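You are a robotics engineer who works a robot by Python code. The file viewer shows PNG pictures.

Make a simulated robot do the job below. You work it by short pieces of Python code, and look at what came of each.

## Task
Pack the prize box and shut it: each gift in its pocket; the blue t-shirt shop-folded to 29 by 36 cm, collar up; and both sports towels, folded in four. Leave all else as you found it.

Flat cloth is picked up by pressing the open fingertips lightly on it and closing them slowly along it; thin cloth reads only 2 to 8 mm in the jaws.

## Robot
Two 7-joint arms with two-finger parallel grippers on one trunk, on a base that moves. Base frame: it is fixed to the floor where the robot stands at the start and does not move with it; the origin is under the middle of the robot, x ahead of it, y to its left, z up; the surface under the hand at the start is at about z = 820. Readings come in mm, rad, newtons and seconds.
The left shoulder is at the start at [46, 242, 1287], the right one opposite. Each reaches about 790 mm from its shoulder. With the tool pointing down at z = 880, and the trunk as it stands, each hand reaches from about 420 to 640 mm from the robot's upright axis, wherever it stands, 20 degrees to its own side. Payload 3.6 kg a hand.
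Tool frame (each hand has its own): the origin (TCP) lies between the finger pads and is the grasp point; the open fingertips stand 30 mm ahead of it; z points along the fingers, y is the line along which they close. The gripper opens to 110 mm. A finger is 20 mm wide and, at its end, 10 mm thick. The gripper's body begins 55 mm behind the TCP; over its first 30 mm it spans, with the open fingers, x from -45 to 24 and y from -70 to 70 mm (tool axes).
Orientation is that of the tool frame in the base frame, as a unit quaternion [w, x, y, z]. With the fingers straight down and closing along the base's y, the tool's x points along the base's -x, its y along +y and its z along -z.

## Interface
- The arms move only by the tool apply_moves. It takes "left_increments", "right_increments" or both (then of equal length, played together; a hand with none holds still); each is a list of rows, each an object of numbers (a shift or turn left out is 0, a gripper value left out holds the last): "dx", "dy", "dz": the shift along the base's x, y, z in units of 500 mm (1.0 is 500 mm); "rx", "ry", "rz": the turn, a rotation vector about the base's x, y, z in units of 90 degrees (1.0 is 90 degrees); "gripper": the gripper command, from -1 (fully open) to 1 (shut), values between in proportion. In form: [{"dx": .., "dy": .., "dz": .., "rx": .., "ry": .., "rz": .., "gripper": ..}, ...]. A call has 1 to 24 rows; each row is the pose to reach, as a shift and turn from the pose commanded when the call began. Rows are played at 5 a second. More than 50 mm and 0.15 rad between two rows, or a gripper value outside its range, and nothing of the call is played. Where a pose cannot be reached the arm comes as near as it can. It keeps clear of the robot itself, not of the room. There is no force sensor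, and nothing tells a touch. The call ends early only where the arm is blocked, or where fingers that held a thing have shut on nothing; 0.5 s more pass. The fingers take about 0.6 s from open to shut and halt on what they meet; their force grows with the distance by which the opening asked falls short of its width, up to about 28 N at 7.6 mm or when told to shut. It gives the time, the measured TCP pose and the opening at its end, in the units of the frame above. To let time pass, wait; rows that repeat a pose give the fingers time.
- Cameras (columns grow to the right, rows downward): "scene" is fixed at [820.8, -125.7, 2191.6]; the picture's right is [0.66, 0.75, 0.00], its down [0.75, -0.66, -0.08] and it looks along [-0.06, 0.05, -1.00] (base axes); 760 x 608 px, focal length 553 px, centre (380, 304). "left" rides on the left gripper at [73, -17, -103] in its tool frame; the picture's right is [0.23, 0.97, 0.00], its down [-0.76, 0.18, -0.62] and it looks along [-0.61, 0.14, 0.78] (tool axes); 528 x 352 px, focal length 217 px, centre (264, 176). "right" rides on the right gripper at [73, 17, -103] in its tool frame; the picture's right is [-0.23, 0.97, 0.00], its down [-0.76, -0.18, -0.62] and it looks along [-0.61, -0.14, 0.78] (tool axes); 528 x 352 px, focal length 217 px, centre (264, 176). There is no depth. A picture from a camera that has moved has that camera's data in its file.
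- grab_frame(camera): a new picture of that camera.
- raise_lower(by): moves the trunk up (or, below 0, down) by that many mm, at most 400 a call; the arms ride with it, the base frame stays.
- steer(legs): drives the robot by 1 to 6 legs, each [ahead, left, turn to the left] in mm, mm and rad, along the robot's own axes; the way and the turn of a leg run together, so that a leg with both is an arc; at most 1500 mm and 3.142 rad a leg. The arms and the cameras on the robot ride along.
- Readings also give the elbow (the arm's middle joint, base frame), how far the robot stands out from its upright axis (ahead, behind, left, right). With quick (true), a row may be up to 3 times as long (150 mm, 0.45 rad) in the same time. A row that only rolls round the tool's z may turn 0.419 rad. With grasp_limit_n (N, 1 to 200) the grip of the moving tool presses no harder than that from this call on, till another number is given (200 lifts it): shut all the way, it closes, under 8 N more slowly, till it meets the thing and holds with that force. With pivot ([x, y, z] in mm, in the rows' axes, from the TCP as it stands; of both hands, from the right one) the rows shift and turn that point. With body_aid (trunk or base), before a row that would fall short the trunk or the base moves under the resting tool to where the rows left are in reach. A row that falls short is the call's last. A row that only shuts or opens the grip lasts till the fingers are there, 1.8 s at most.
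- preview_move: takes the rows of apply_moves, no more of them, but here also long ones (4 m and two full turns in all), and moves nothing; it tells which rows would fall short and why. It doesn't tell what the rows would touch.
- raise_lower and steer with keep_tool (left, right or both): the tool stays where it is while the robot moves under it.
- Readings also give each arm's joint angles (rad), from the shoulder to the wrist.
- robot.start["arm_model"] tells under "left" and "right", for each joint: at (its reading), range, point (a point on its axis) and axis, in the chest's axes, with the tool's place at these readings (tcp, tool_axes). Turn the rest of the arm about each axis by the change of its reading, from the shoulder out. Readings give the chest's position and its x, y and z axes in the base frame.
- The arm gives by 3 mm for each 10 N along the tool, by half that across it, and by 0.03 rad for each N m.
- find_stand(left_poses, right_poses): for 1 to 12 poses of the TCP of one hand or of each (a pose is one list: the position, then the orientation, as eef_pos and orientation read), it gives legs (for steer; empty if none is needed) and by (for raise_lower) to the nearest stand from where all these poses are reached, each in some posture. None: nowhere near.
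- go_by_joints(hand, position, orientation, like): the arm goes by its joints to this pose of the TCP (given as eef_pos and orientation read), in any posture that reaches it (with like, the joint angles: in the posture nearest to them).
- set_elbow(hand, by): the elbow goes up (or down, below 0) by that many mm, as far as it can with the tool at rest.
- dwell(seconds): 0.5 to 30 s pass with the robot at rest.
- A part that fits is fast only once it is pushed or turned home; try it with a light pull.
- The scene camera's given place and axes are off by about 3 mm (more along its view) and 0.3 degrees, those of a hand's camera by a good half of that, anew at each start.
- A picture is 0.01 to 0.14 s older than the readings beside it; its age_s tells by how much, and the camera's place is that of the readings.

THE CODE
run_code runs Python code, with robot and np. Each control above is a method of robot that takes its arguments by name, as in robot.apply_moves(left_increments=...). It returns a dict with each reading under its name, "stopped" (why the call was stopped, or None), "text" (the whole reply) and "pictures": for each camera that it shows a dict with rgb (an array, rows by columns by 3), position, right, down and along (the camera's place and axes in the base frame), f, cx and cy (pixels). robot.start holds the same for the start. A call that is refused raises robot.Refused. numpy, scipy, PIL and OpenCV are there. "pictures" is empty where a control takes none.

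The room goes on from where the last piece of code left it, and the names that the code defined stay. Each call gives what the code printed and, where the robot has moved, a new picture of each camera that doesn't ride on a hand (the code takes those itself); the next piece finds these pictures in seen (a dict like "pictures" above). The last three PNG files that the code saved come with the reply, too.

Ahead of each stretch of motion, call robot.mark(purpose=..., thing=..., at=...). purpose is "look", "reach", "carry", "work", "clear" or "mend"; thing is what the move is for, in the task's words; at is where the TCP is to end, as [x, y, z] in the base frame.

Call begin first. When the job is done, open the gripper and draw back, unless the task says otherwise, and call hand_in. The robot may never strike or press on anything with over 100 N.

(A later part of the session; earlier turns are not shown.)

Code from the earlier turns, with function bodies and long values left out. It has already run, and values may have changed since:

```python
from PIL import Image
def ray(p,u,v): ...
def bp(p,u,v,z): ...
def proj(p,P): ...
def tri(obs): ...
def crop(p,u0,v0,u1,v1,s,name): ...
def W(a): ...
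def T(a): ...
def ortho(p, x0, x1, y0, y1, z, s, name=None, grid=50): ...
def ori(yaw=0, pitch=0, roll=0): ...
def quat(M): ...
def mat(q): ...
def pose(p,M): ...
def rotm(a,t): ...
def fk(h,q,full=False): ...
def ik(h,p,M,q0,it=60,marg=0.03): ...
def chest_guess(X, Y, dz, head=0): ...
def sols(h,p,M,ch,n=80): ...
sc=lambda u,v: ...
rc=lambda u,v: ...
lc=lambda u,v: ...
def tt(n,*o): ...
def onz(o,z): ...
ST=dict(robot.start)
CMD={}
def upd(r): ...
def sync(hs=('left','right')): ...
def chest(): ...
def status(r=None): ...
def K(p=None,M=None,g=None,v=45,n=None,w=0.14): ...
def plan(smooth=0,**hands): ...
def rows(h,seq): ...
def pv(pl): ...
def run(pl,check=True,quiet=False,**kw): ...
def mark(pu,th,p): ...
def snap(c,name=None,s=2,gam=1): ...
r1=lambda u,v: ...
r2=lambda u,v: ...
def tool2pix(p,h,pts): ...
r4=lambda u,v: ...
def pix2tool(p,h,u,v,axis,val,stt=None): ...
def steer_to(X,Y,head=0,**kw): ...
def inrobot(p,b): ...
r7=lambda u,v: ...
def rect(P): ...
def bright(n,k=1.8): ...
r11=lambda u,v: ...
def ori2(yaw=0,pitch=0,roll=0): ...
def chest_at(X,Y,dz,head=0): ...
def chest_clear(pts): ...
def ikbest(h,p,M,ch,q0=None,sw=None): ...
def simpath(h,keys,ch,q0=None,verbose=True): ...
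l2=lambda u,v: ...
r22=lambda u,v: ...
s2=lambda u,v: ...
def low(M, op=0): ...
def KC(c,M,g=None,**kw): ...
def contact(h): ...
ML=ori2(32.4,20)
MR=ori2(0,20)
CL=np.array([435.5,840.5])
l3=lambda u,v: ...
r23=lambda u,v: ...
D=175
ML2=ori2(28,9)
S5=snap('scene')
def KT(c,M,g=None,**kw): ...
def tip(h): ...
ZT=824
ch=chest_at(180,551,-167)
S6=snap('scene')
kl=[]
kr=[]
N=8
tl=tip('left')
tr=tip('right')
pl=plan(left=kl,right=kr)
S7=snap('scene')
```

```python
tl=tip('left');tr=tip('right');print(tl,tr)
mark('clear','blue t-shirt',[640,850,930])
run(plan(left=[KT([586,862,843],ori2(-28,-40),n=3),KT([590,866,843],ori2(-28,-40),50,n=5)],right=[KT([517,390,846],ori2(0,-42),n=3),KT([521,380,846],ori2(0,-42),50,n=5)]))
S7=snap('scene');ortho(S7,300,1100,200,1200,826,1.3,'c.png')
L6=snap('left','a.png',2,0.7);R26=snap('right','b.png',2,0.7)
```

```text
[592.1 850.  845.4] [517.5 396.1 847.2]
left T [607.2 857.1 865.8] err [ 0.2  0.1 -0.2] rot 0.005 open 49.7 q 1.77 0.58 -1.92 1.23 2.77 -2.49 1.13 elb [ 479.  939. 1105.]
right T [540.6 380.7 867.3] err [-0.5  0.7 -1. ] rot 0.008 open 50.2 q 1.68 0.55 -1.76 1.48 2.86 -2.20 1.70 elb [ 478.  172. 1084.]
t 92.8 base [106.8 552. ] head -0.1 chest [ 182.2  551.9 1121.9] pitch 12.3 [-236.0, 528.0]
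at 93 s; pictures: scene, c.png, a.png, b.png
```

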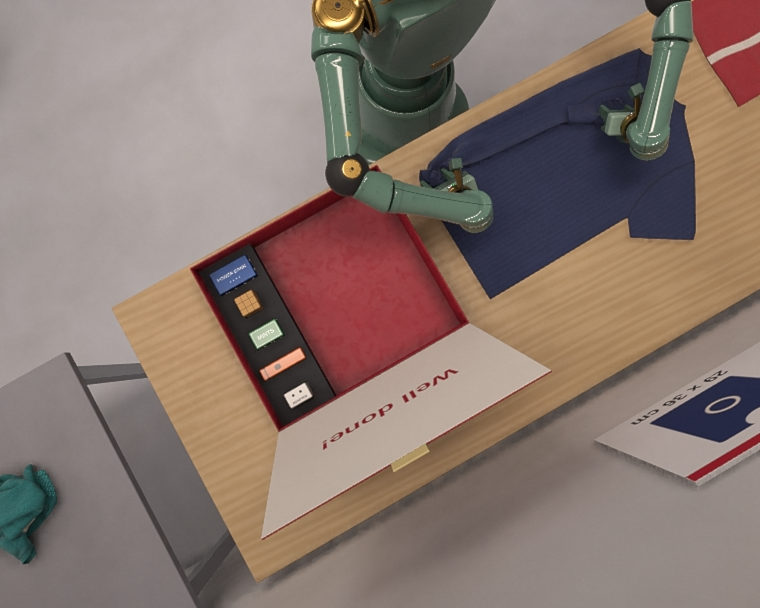

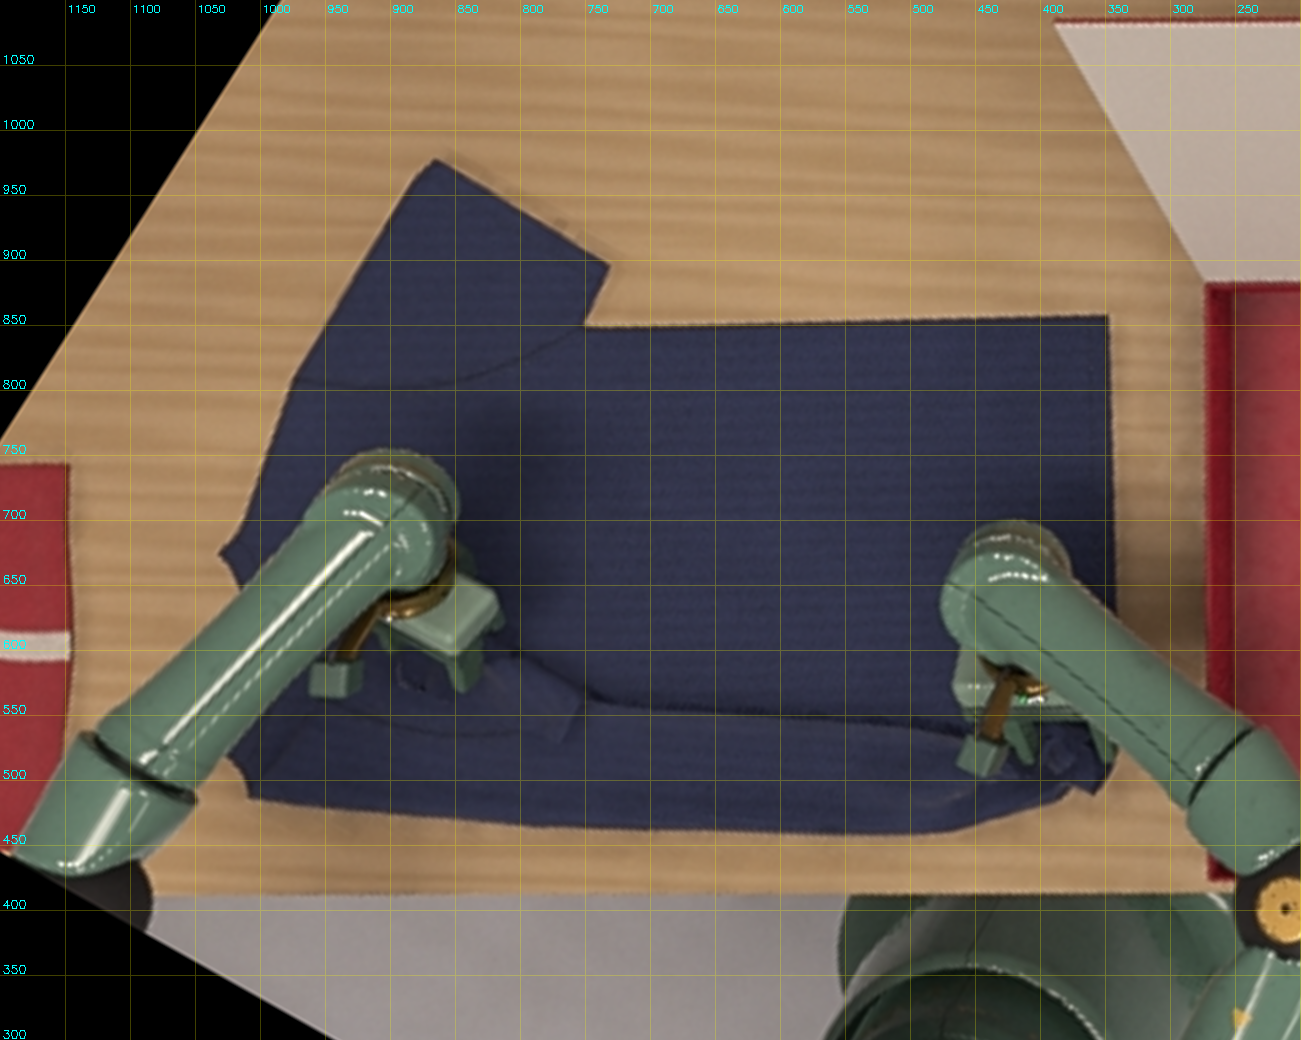

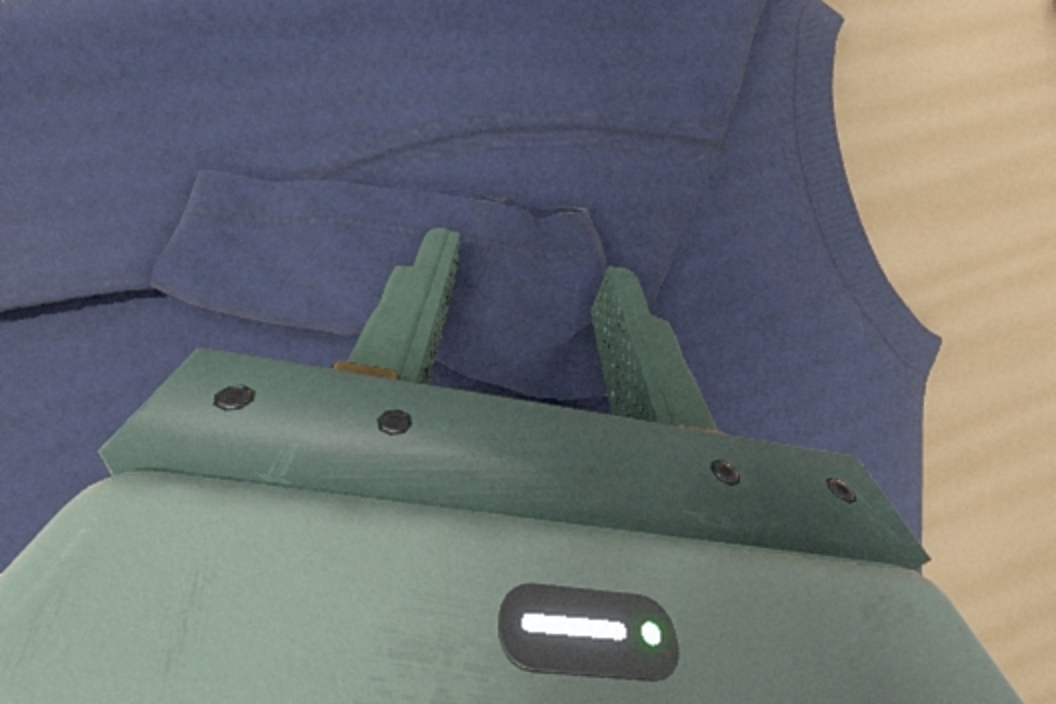

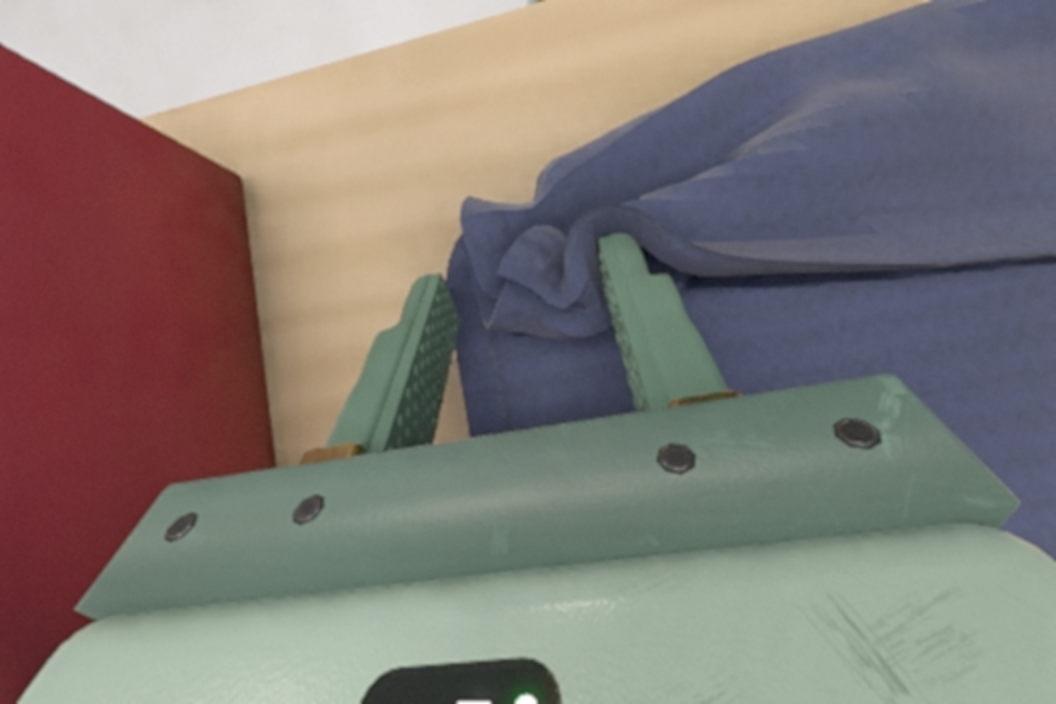

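```python
run(plan(smooth=1,left=[KT([620,852,880],ori2(-28,-35),v=25),KT([660,850,950],ori2(-28,-5))],right=[KT([555,380,875],ori2(0,-38),v=25),KT([560,385,935],ori2(0,-5))]))
S8=snap('scene');ortho(S8,300,1100,200,1200,826,1.3,'c.png')
L7=snap('left','a.png',3,0.7);R27=snap('right','b.png',3,0.7)
```

```text
PREVIEW 7 [0 1 2 3 4 5 6] right hand would fall short: row 1, 2 (row 1: joint 5 at its end (1 is at the shoulder); short by 11.0 mm and 0.017 rad; another posture of the arm reaches the last pose; with body_aid the robot looks for a place from which the rows are in reach)
Traceback (most recent call last):
  File "code48", line 2, in <module>
    run(plan(smooth=1,left=[KT([620,852,880],ori2(-28,-35),v=25),KT([660,850,950],ori2(-28,-5))],right=[KT([555,380,875],ori2(0,-38),v=25),KT([560,385,935],ori2(0,-5))]))
    ~~~^^^^^^^^^^^^^^^^^^^^^^^^^^^^^^^^^^^^^^^^^^^^^^^^^^^^^^^^^^^^^^^^^^^^^^^^^^^^^^^^^^^^^^^^^^^^^^^^^^^^^^^^^^^^^^^^^^^^^^^^^^^^^^^^^^^^^^^^^^^^^^^^^^^^^^^^^^^^^^^^^^^
  File "code9", line 48, in run
    if check and not pv(pl): raise RuntimeError('preview')
                             ^^^^^^^^^^^^^^^^^^^^^^^^^^^^^
RuntimeError: preview
at 93 s; pictures: scene
```

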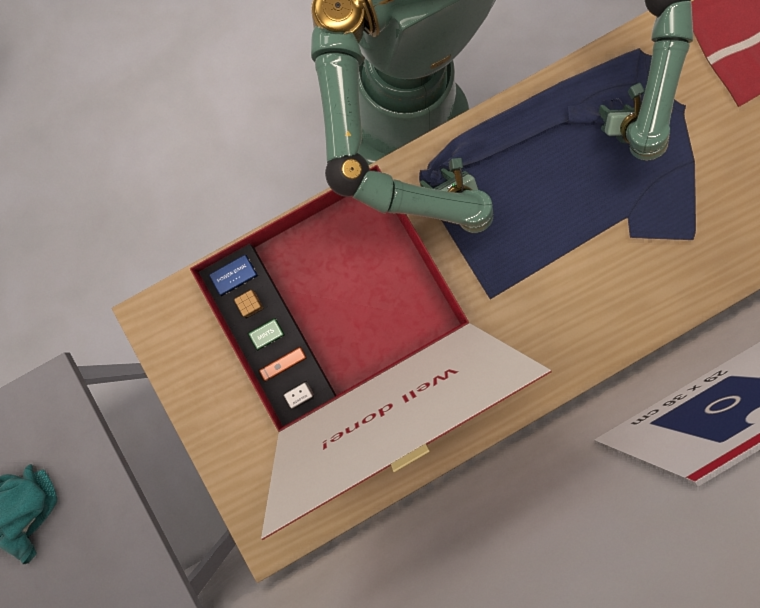

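```python
run(plan(left=[KT([620,852,880],ori2(-28,-30),v=25),KT([660,850,950],ori2(-28,-5))],right=[KT([555,380,872],ori2(0,-27),v=25),KT([560,385,935],ori2(0,-5))]))
S8=snap('scene');ortho(S8,300,1100,200,1200,826,1.3,'c.png')
L7=snap('left','a.png',3,0.7);R27=snap('right','b.png',3,0.7)
```

```text
left T [662.1 848.7 980.3] err [-0.2 -0.1  0.4] rot 0.003 open 49.7 q 1.87 0.82 -1.53 1.50 2.41 -2.19 0.98 elb [ 436. 1001. 1139.]
right T [561.8 386.  963.3] err [-0.8  1.  -1.6] rot 0.013 open 50.2 q 1.89 0.72 -1.59 1.95 2.39 -1.98 1.88 elb [ 452.  125. 1145.]
t 94.5 base [106.8 552. ] head -0.1 chest [ 182.1  552.1 1121.9] pitch 12.3 [-236.0, 528.0]
at 94 s; pictures: scene, c.png, a.png, b.png
```

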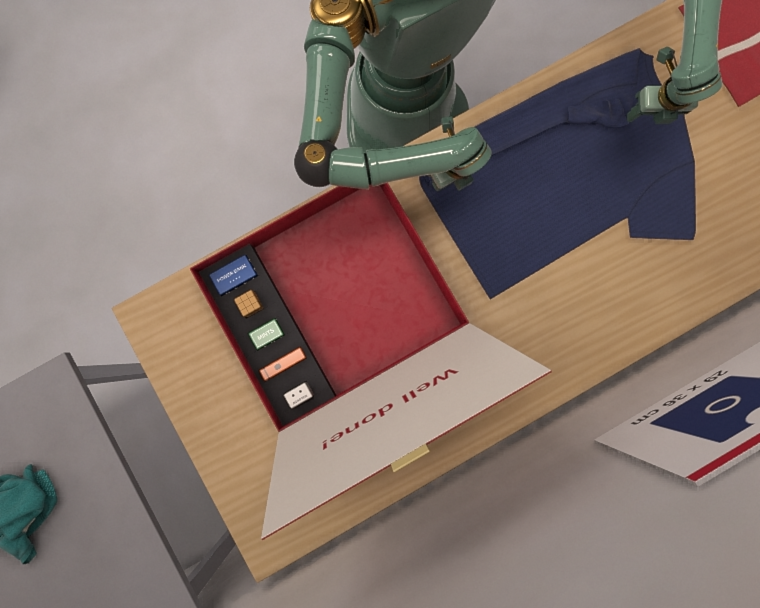

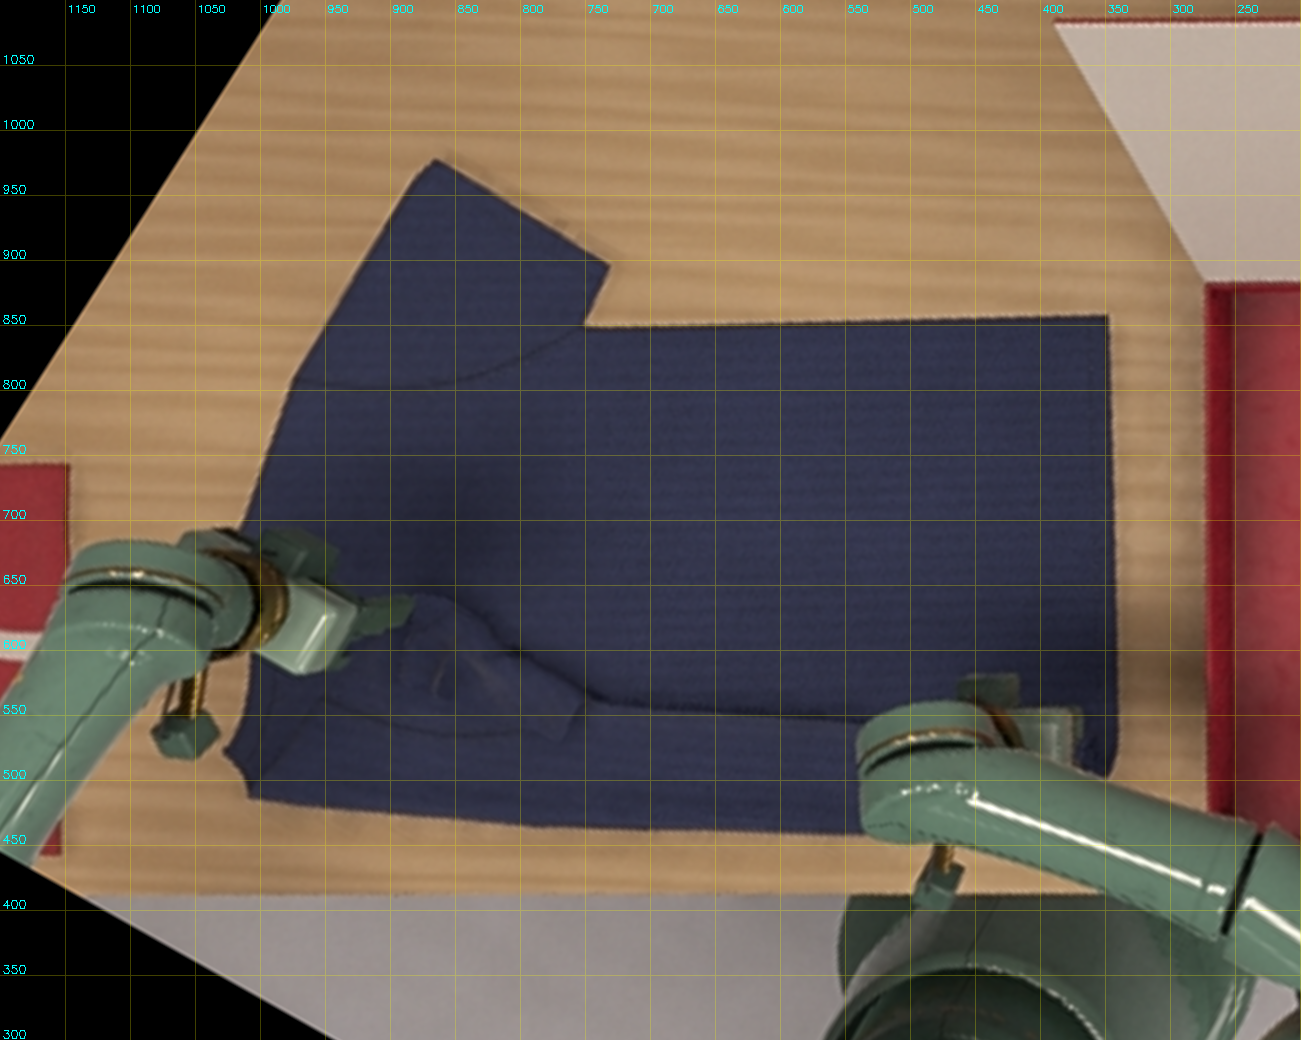

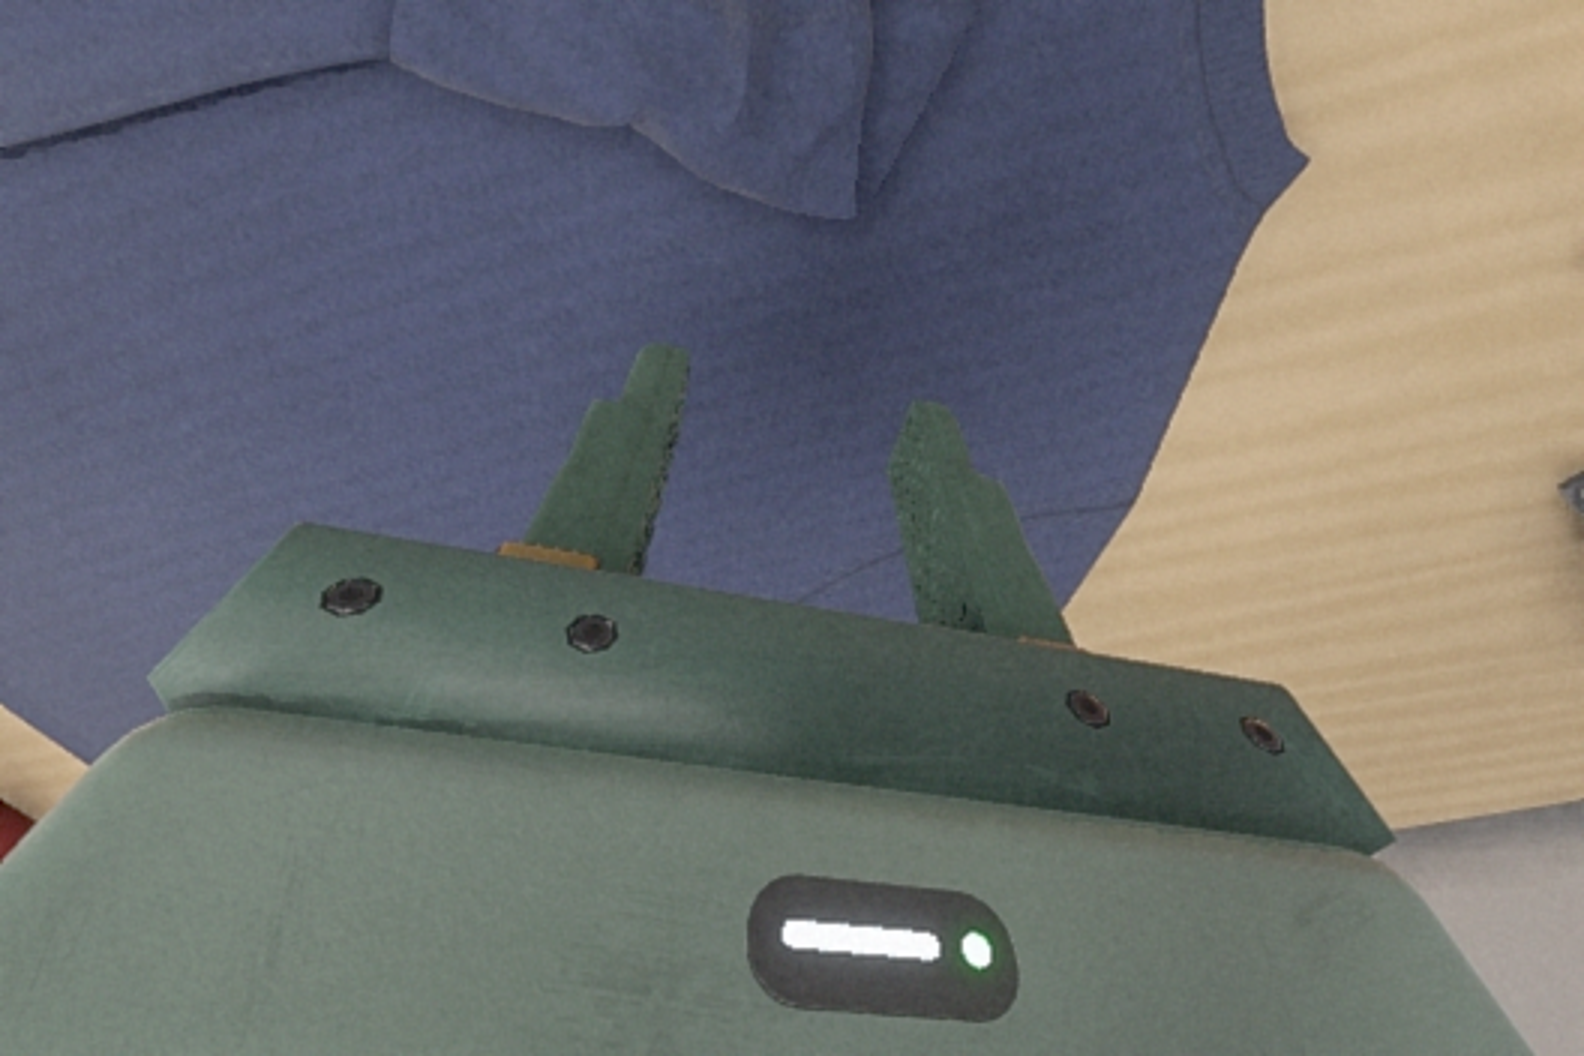

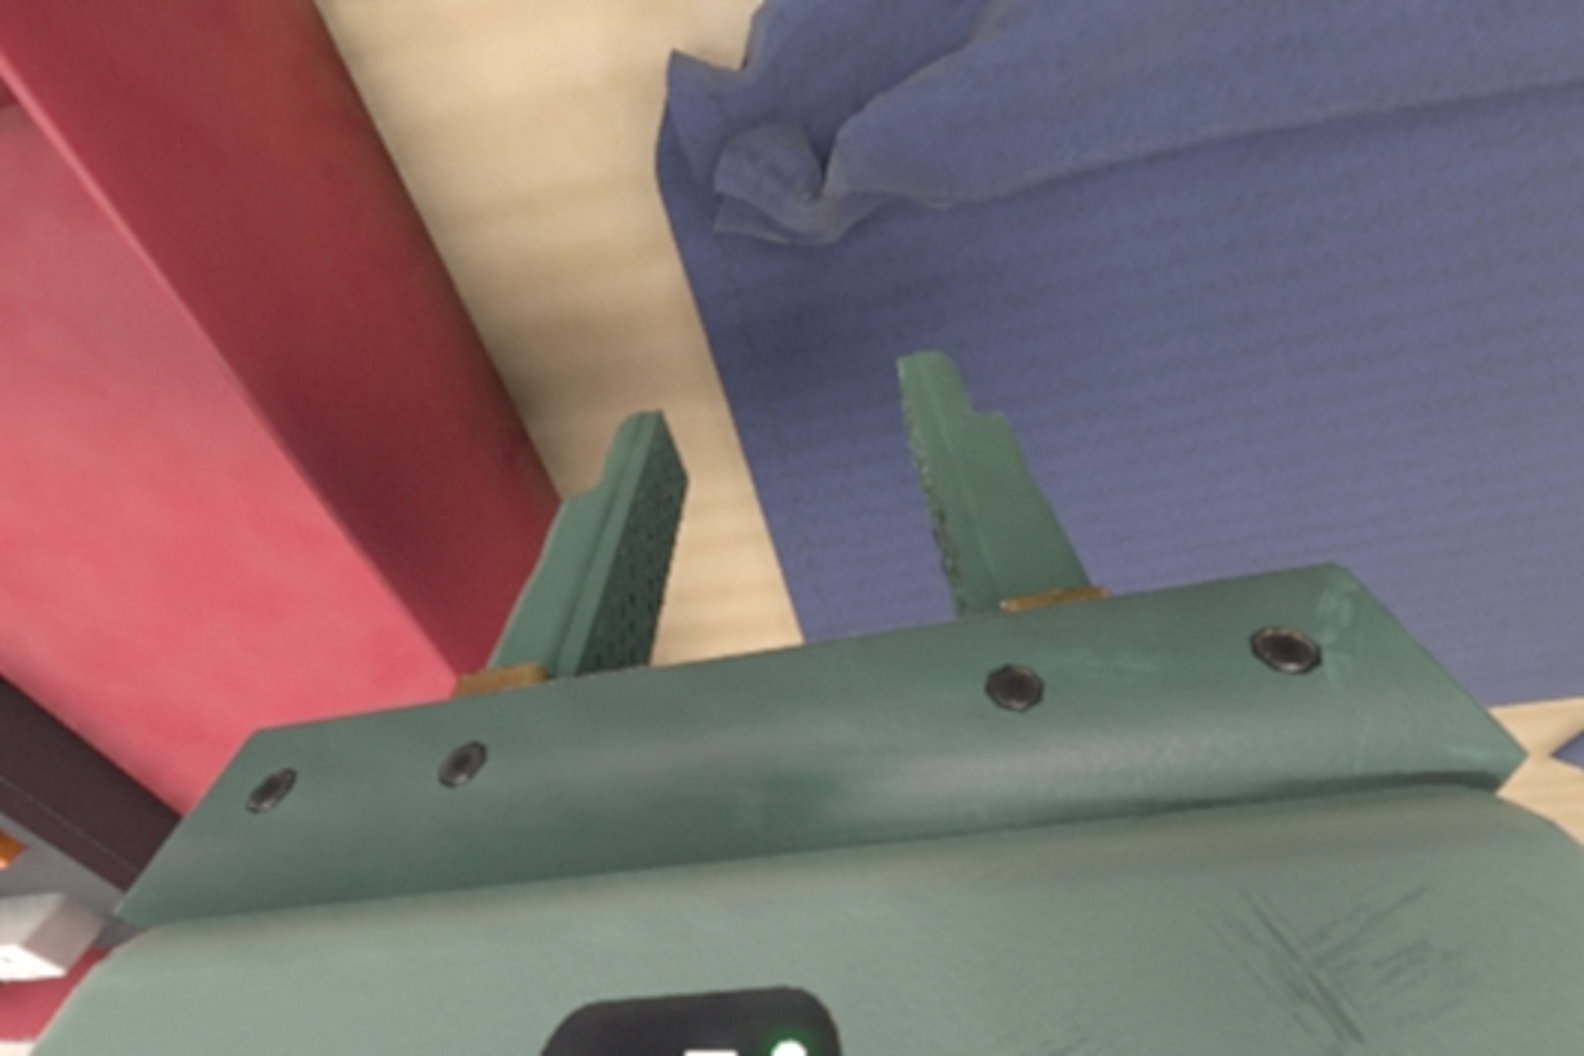

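```python
def enh(n,lo=1,hi=99.5,mask=None):
    a=np.array(Image.open(n)).astype(float);g=a[...,2]-0*a[...,0];m=(a[...,2]>a[...,0]+5) if mask is None else mask
    l,h=np.percentile(g[m],[lo,hi]);Image.fromarray(np.clip((a-l*0.6)/(h-l*0.6)*235,0,255).astype(np.uint8)).save(n)
ortho(R27,440,600,310,500,835,6,'a.png',20);enh('a.png')
ortho(R26,440,600,310,500,835,6,'b.png',20);enh('b.png')
ortho(L6,480,700,720,1050,832,4,'c.png',20);enh('c.png')
print(T(R27['position']),T(R26['position']))
```

```text
[ 498.   403.  1071.8] [555.3 397.2 992.6]
at 94 s; pictures: a.png, b.png, c.png
```

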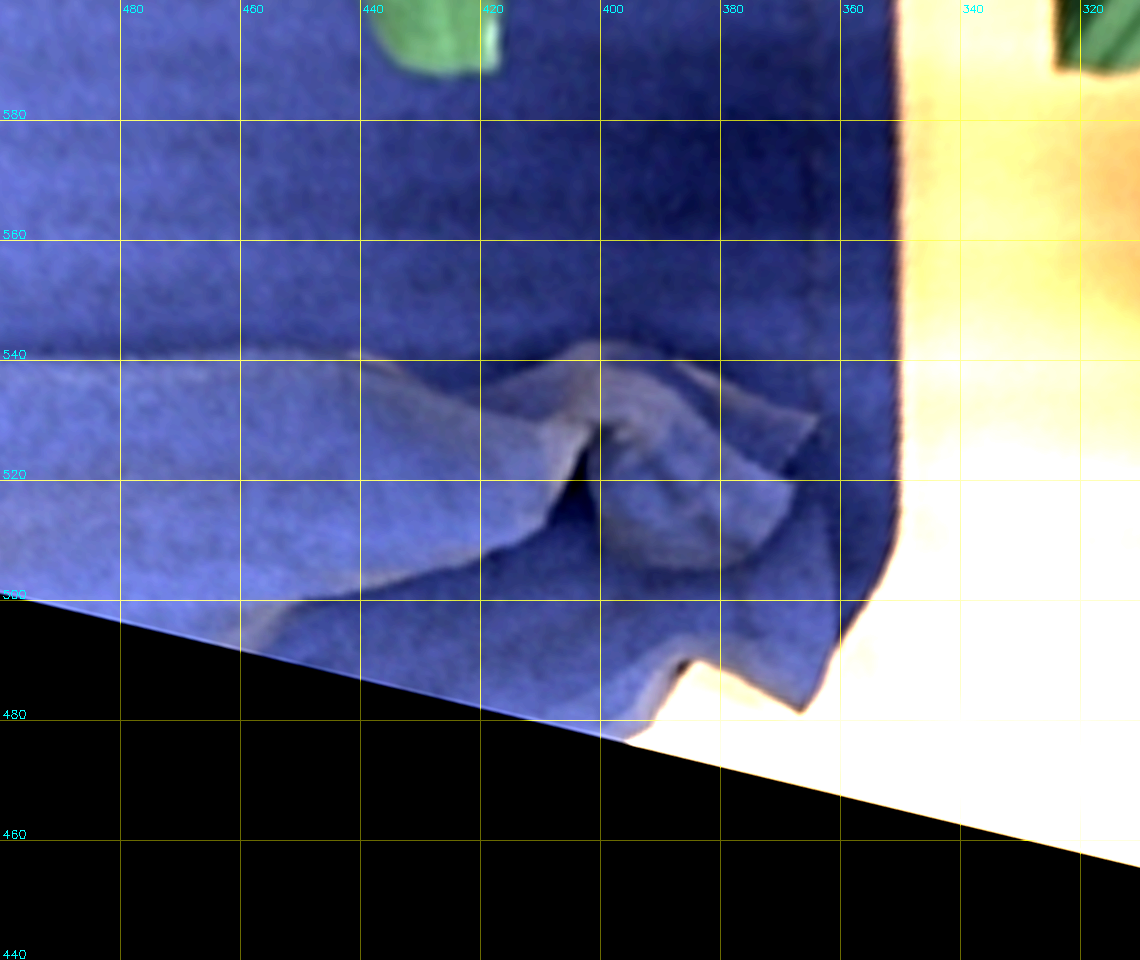

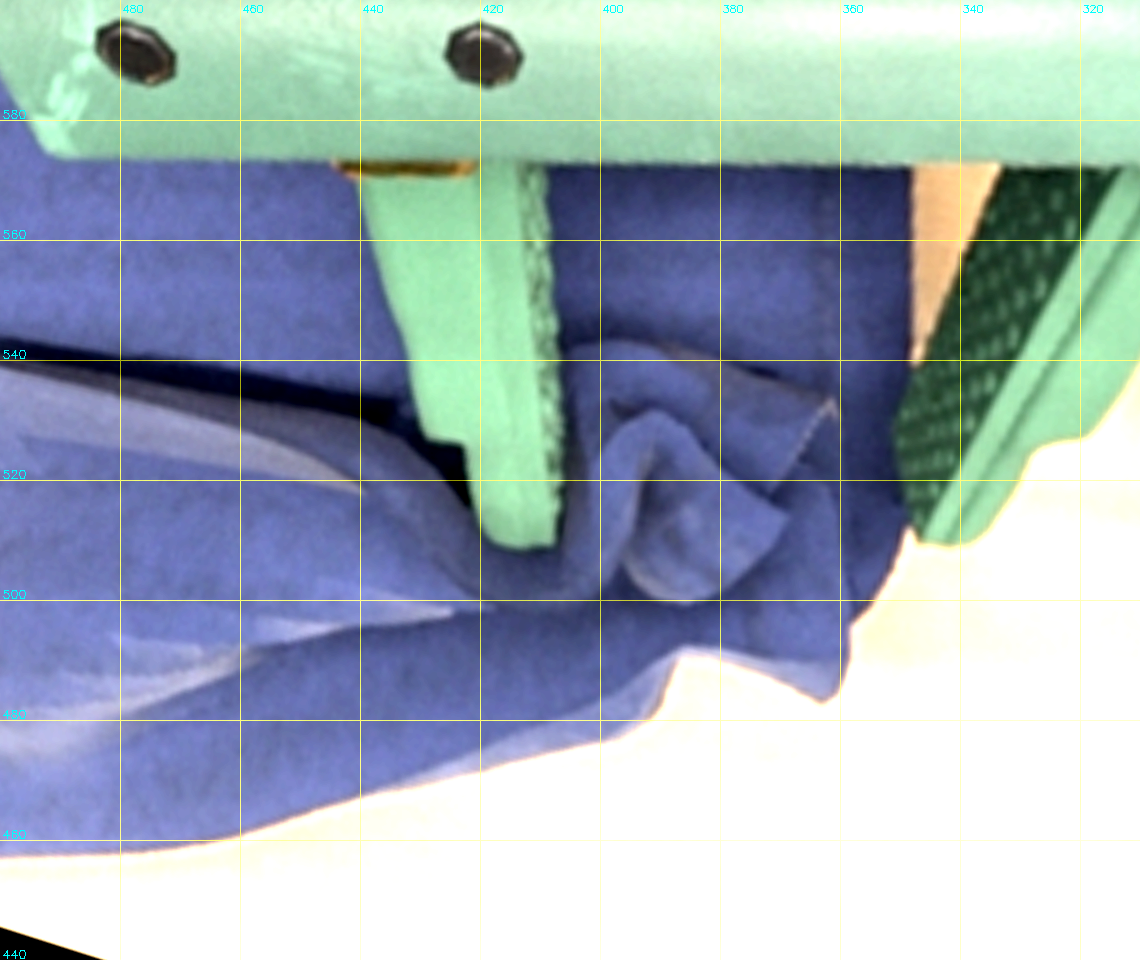

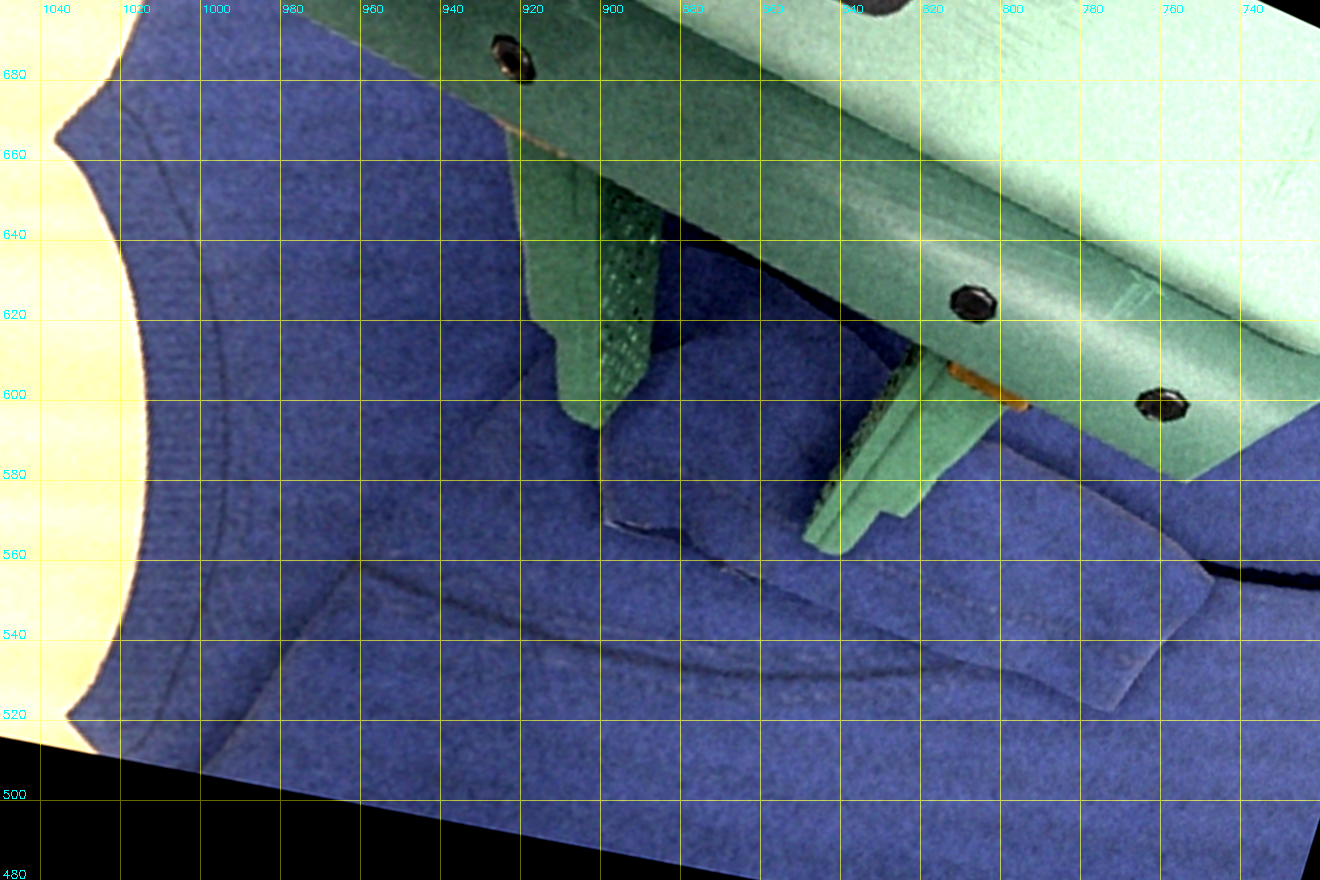

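```python
mark('mend','blue t-shirt',[518,370,870])
run(plan(right=[KT([520,371,880],ori2(90,0),32)]))
R28=snap('right','a.png',3,0.7)
ortho(R28,440,600,310,500,835,6,'b.png',20);enh('b.png')
print(T(R28['position']))
```

```text
left T [661.8 848.6 980.3] err [-0.5 -0.1  0.4] rot 0.002 open 49.7 q 1.87 0.82 -1.53 1.50 2.41 -2.19 0.98 elb [ 436. 1001. 1139.]
right T [519.1 371.6 908.6] err [-0.9  0.6 -1.4] rot 0.012 open 32.4 q 1.49 0.82 -1.30 2.20 2.17 -2.13 0.50 elb [ 424.  100. 1058.]
t 97.3 base [106.8 552. ] head -0.1 chest [ 181.9  551.9 1122.1] pitch 12.2 [-236.0, 528.0]
[ 502.5  297.6 1010.9]
at 97 s; pictures: scene, a.png, b.png
```

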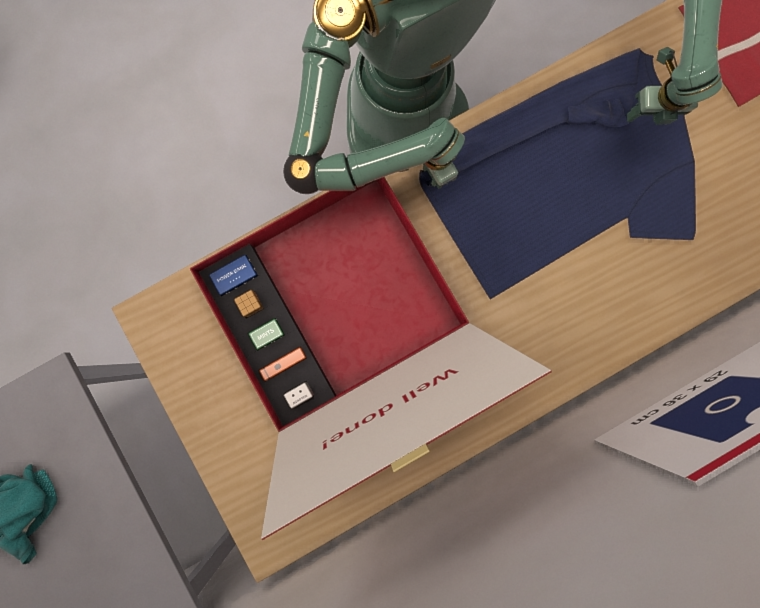

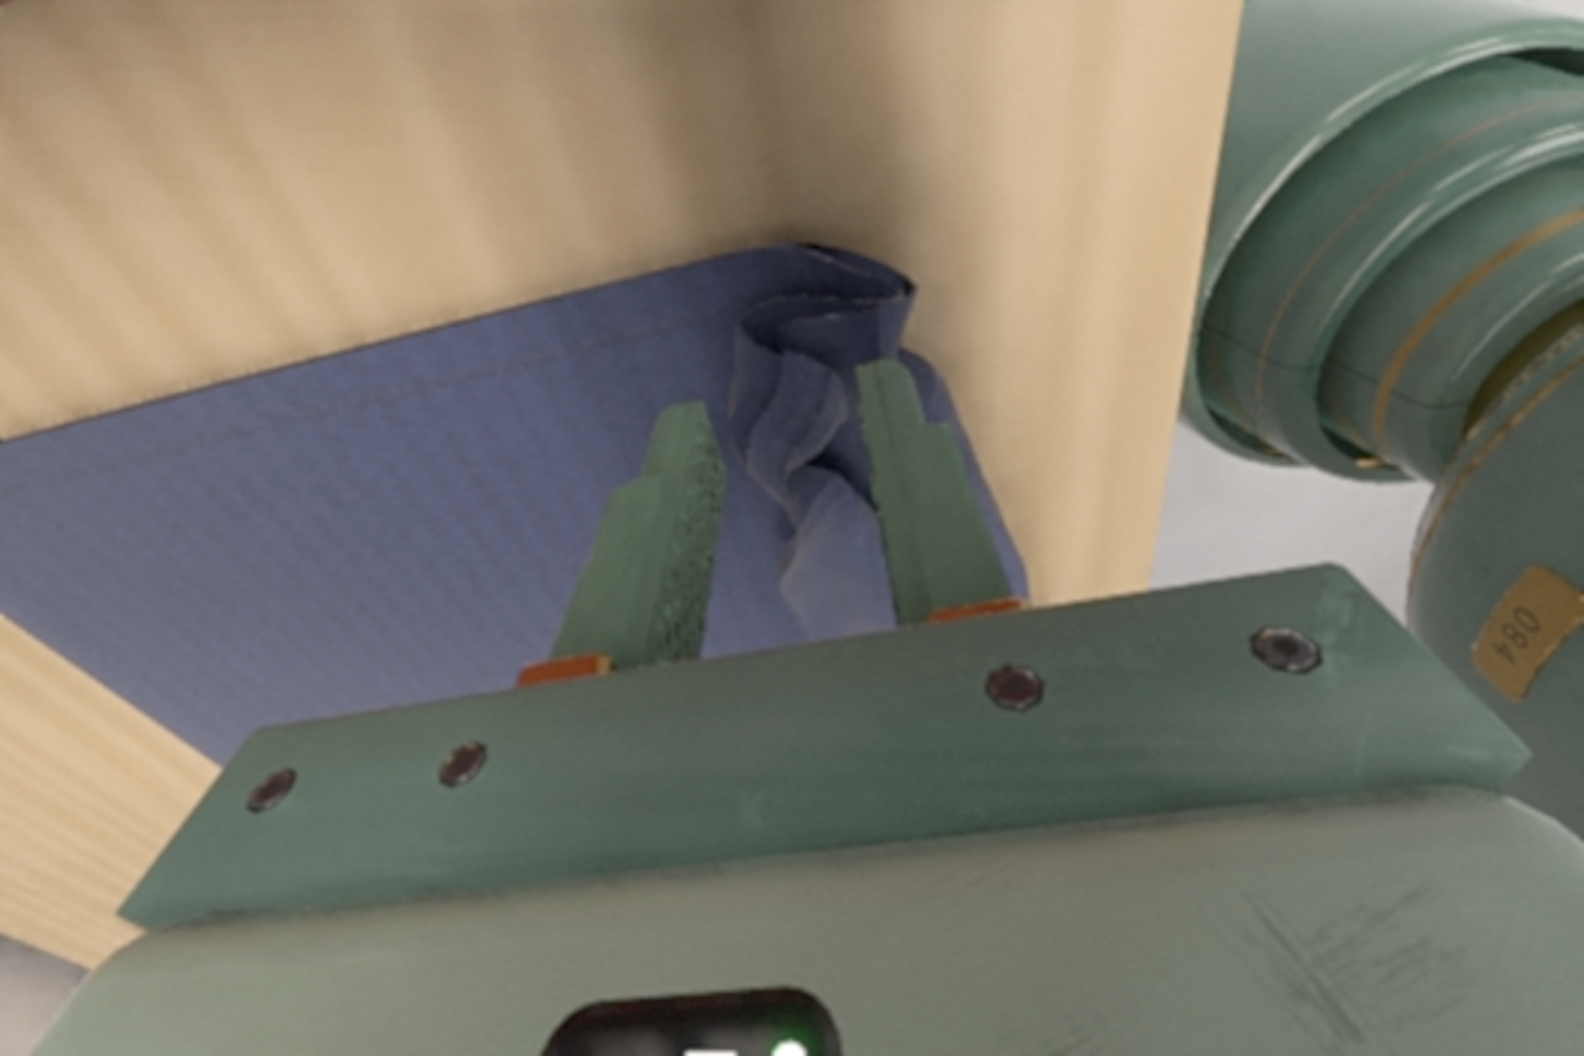

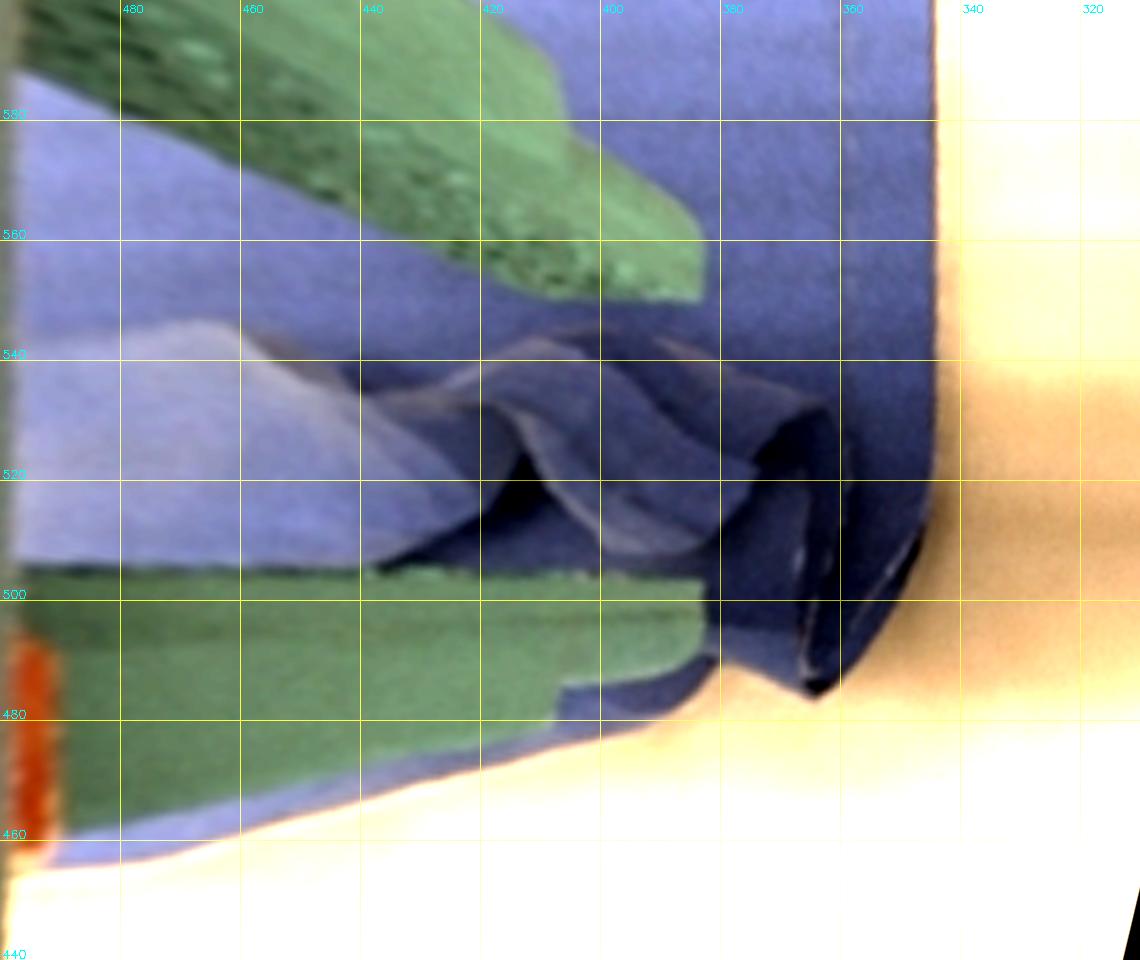

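```python
run(plan(right=[KT([520,374,837],ori2(90,0),34,v=18),K(g=0,n=4)]))
R29=snap('right','a.png',3,0.7)
```

```text
left T [661.9 848.6 980.2] err [-0.4 -0.1  0.3] rot 0.002 open 49.7 q 1.87 0.82 -1.53 1.50 2.41 -2.19 0.98 elb [ 437. 1000. 1139.]
right T [518.9 374.6 865.7] err [-1.1  0.6 -1.3] rot 0.010 open 3.2 q 1.37 0.81 -1.31 2.18 2.01 -2.07 0.45 elb [ 418.  103. 1029.]
t 100.1 base [106.8 552. ] head -0.1 chest [ 182.   552.  1122.1] pitch 12.2 [-236.0, 528.0]
at 100 s; pictures: scene, a.png
```

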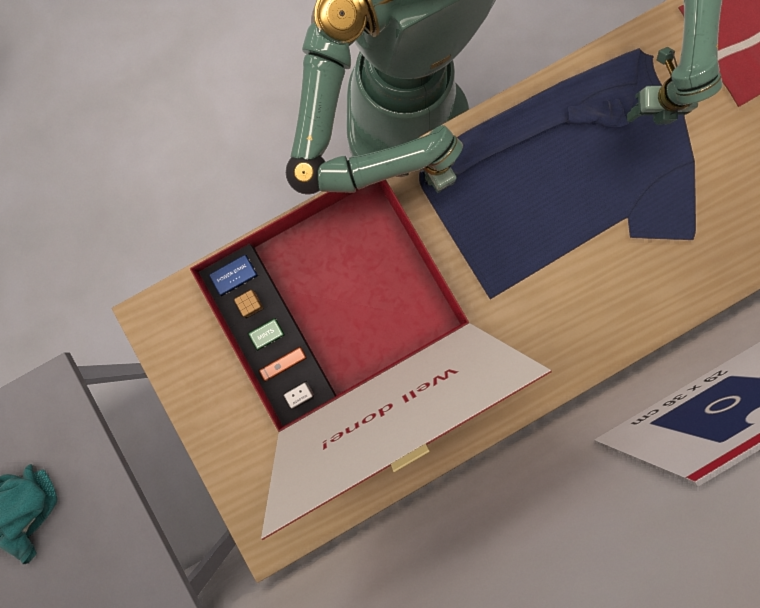

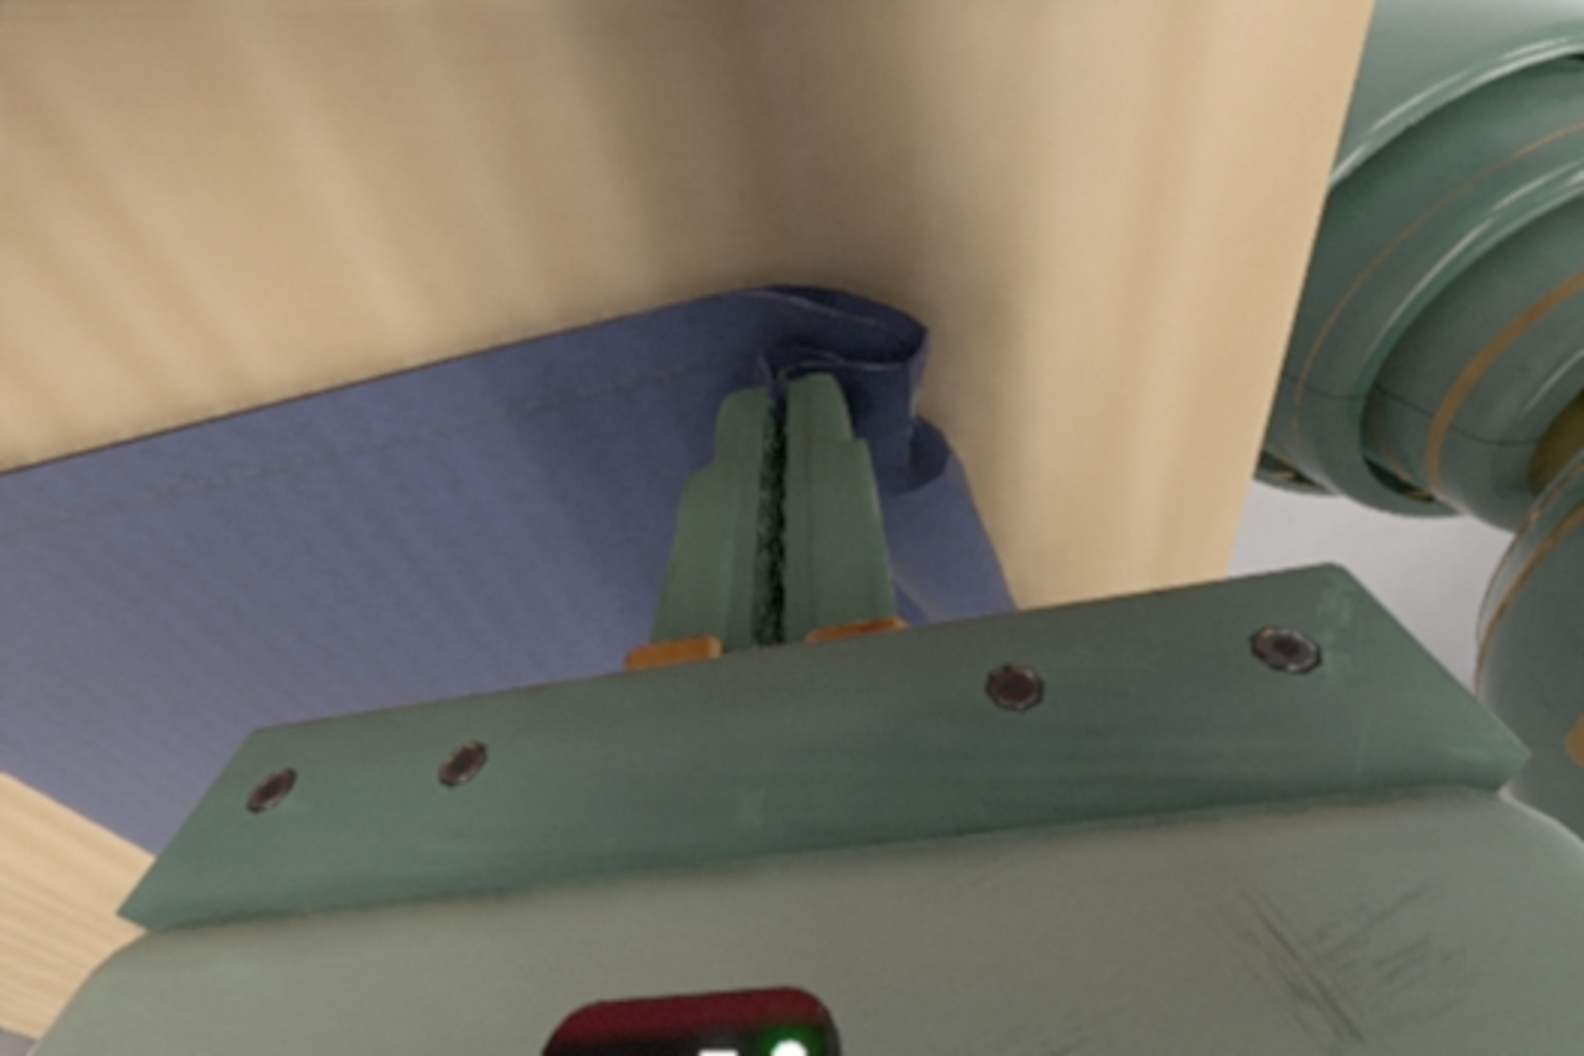

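```python
run(plan(smooth=1,right=[KT([500,366,868],ori2(90,0),v=15),KT([462,358,892],ori2(90,0),v=15)]))
R30=snap('right','a.png',3,0.7);S9=snap('scene');crop(S9,380,100,560,240,7,'b.png');bright('b.png',1.4)
```

```text
left T [661.8 848.6 980.3] err [-0.5 -0.1  0.4] rot 0.002 open 49.7 q 1.87 0.82 -1.53 1.50 2.41 -2.19 0.98 elb [ 437. 1000. 1139.]
right T [461.1 358.6 921. ] err [-0.9  0.6 -1. ] rot 0.008 open 3.2 q 1.52 0.93 -1.31 2.43 2.23 -2.12 0.63 elb [ 403.   76. 1071.]
t 101.9 base [106.8 552. ] head -0.1 chest [ 181.7  552.  1122.3] pitch 12.2 [-236.0, 528.0]
at 102 s; pictures: scene, a.png, b.png
```

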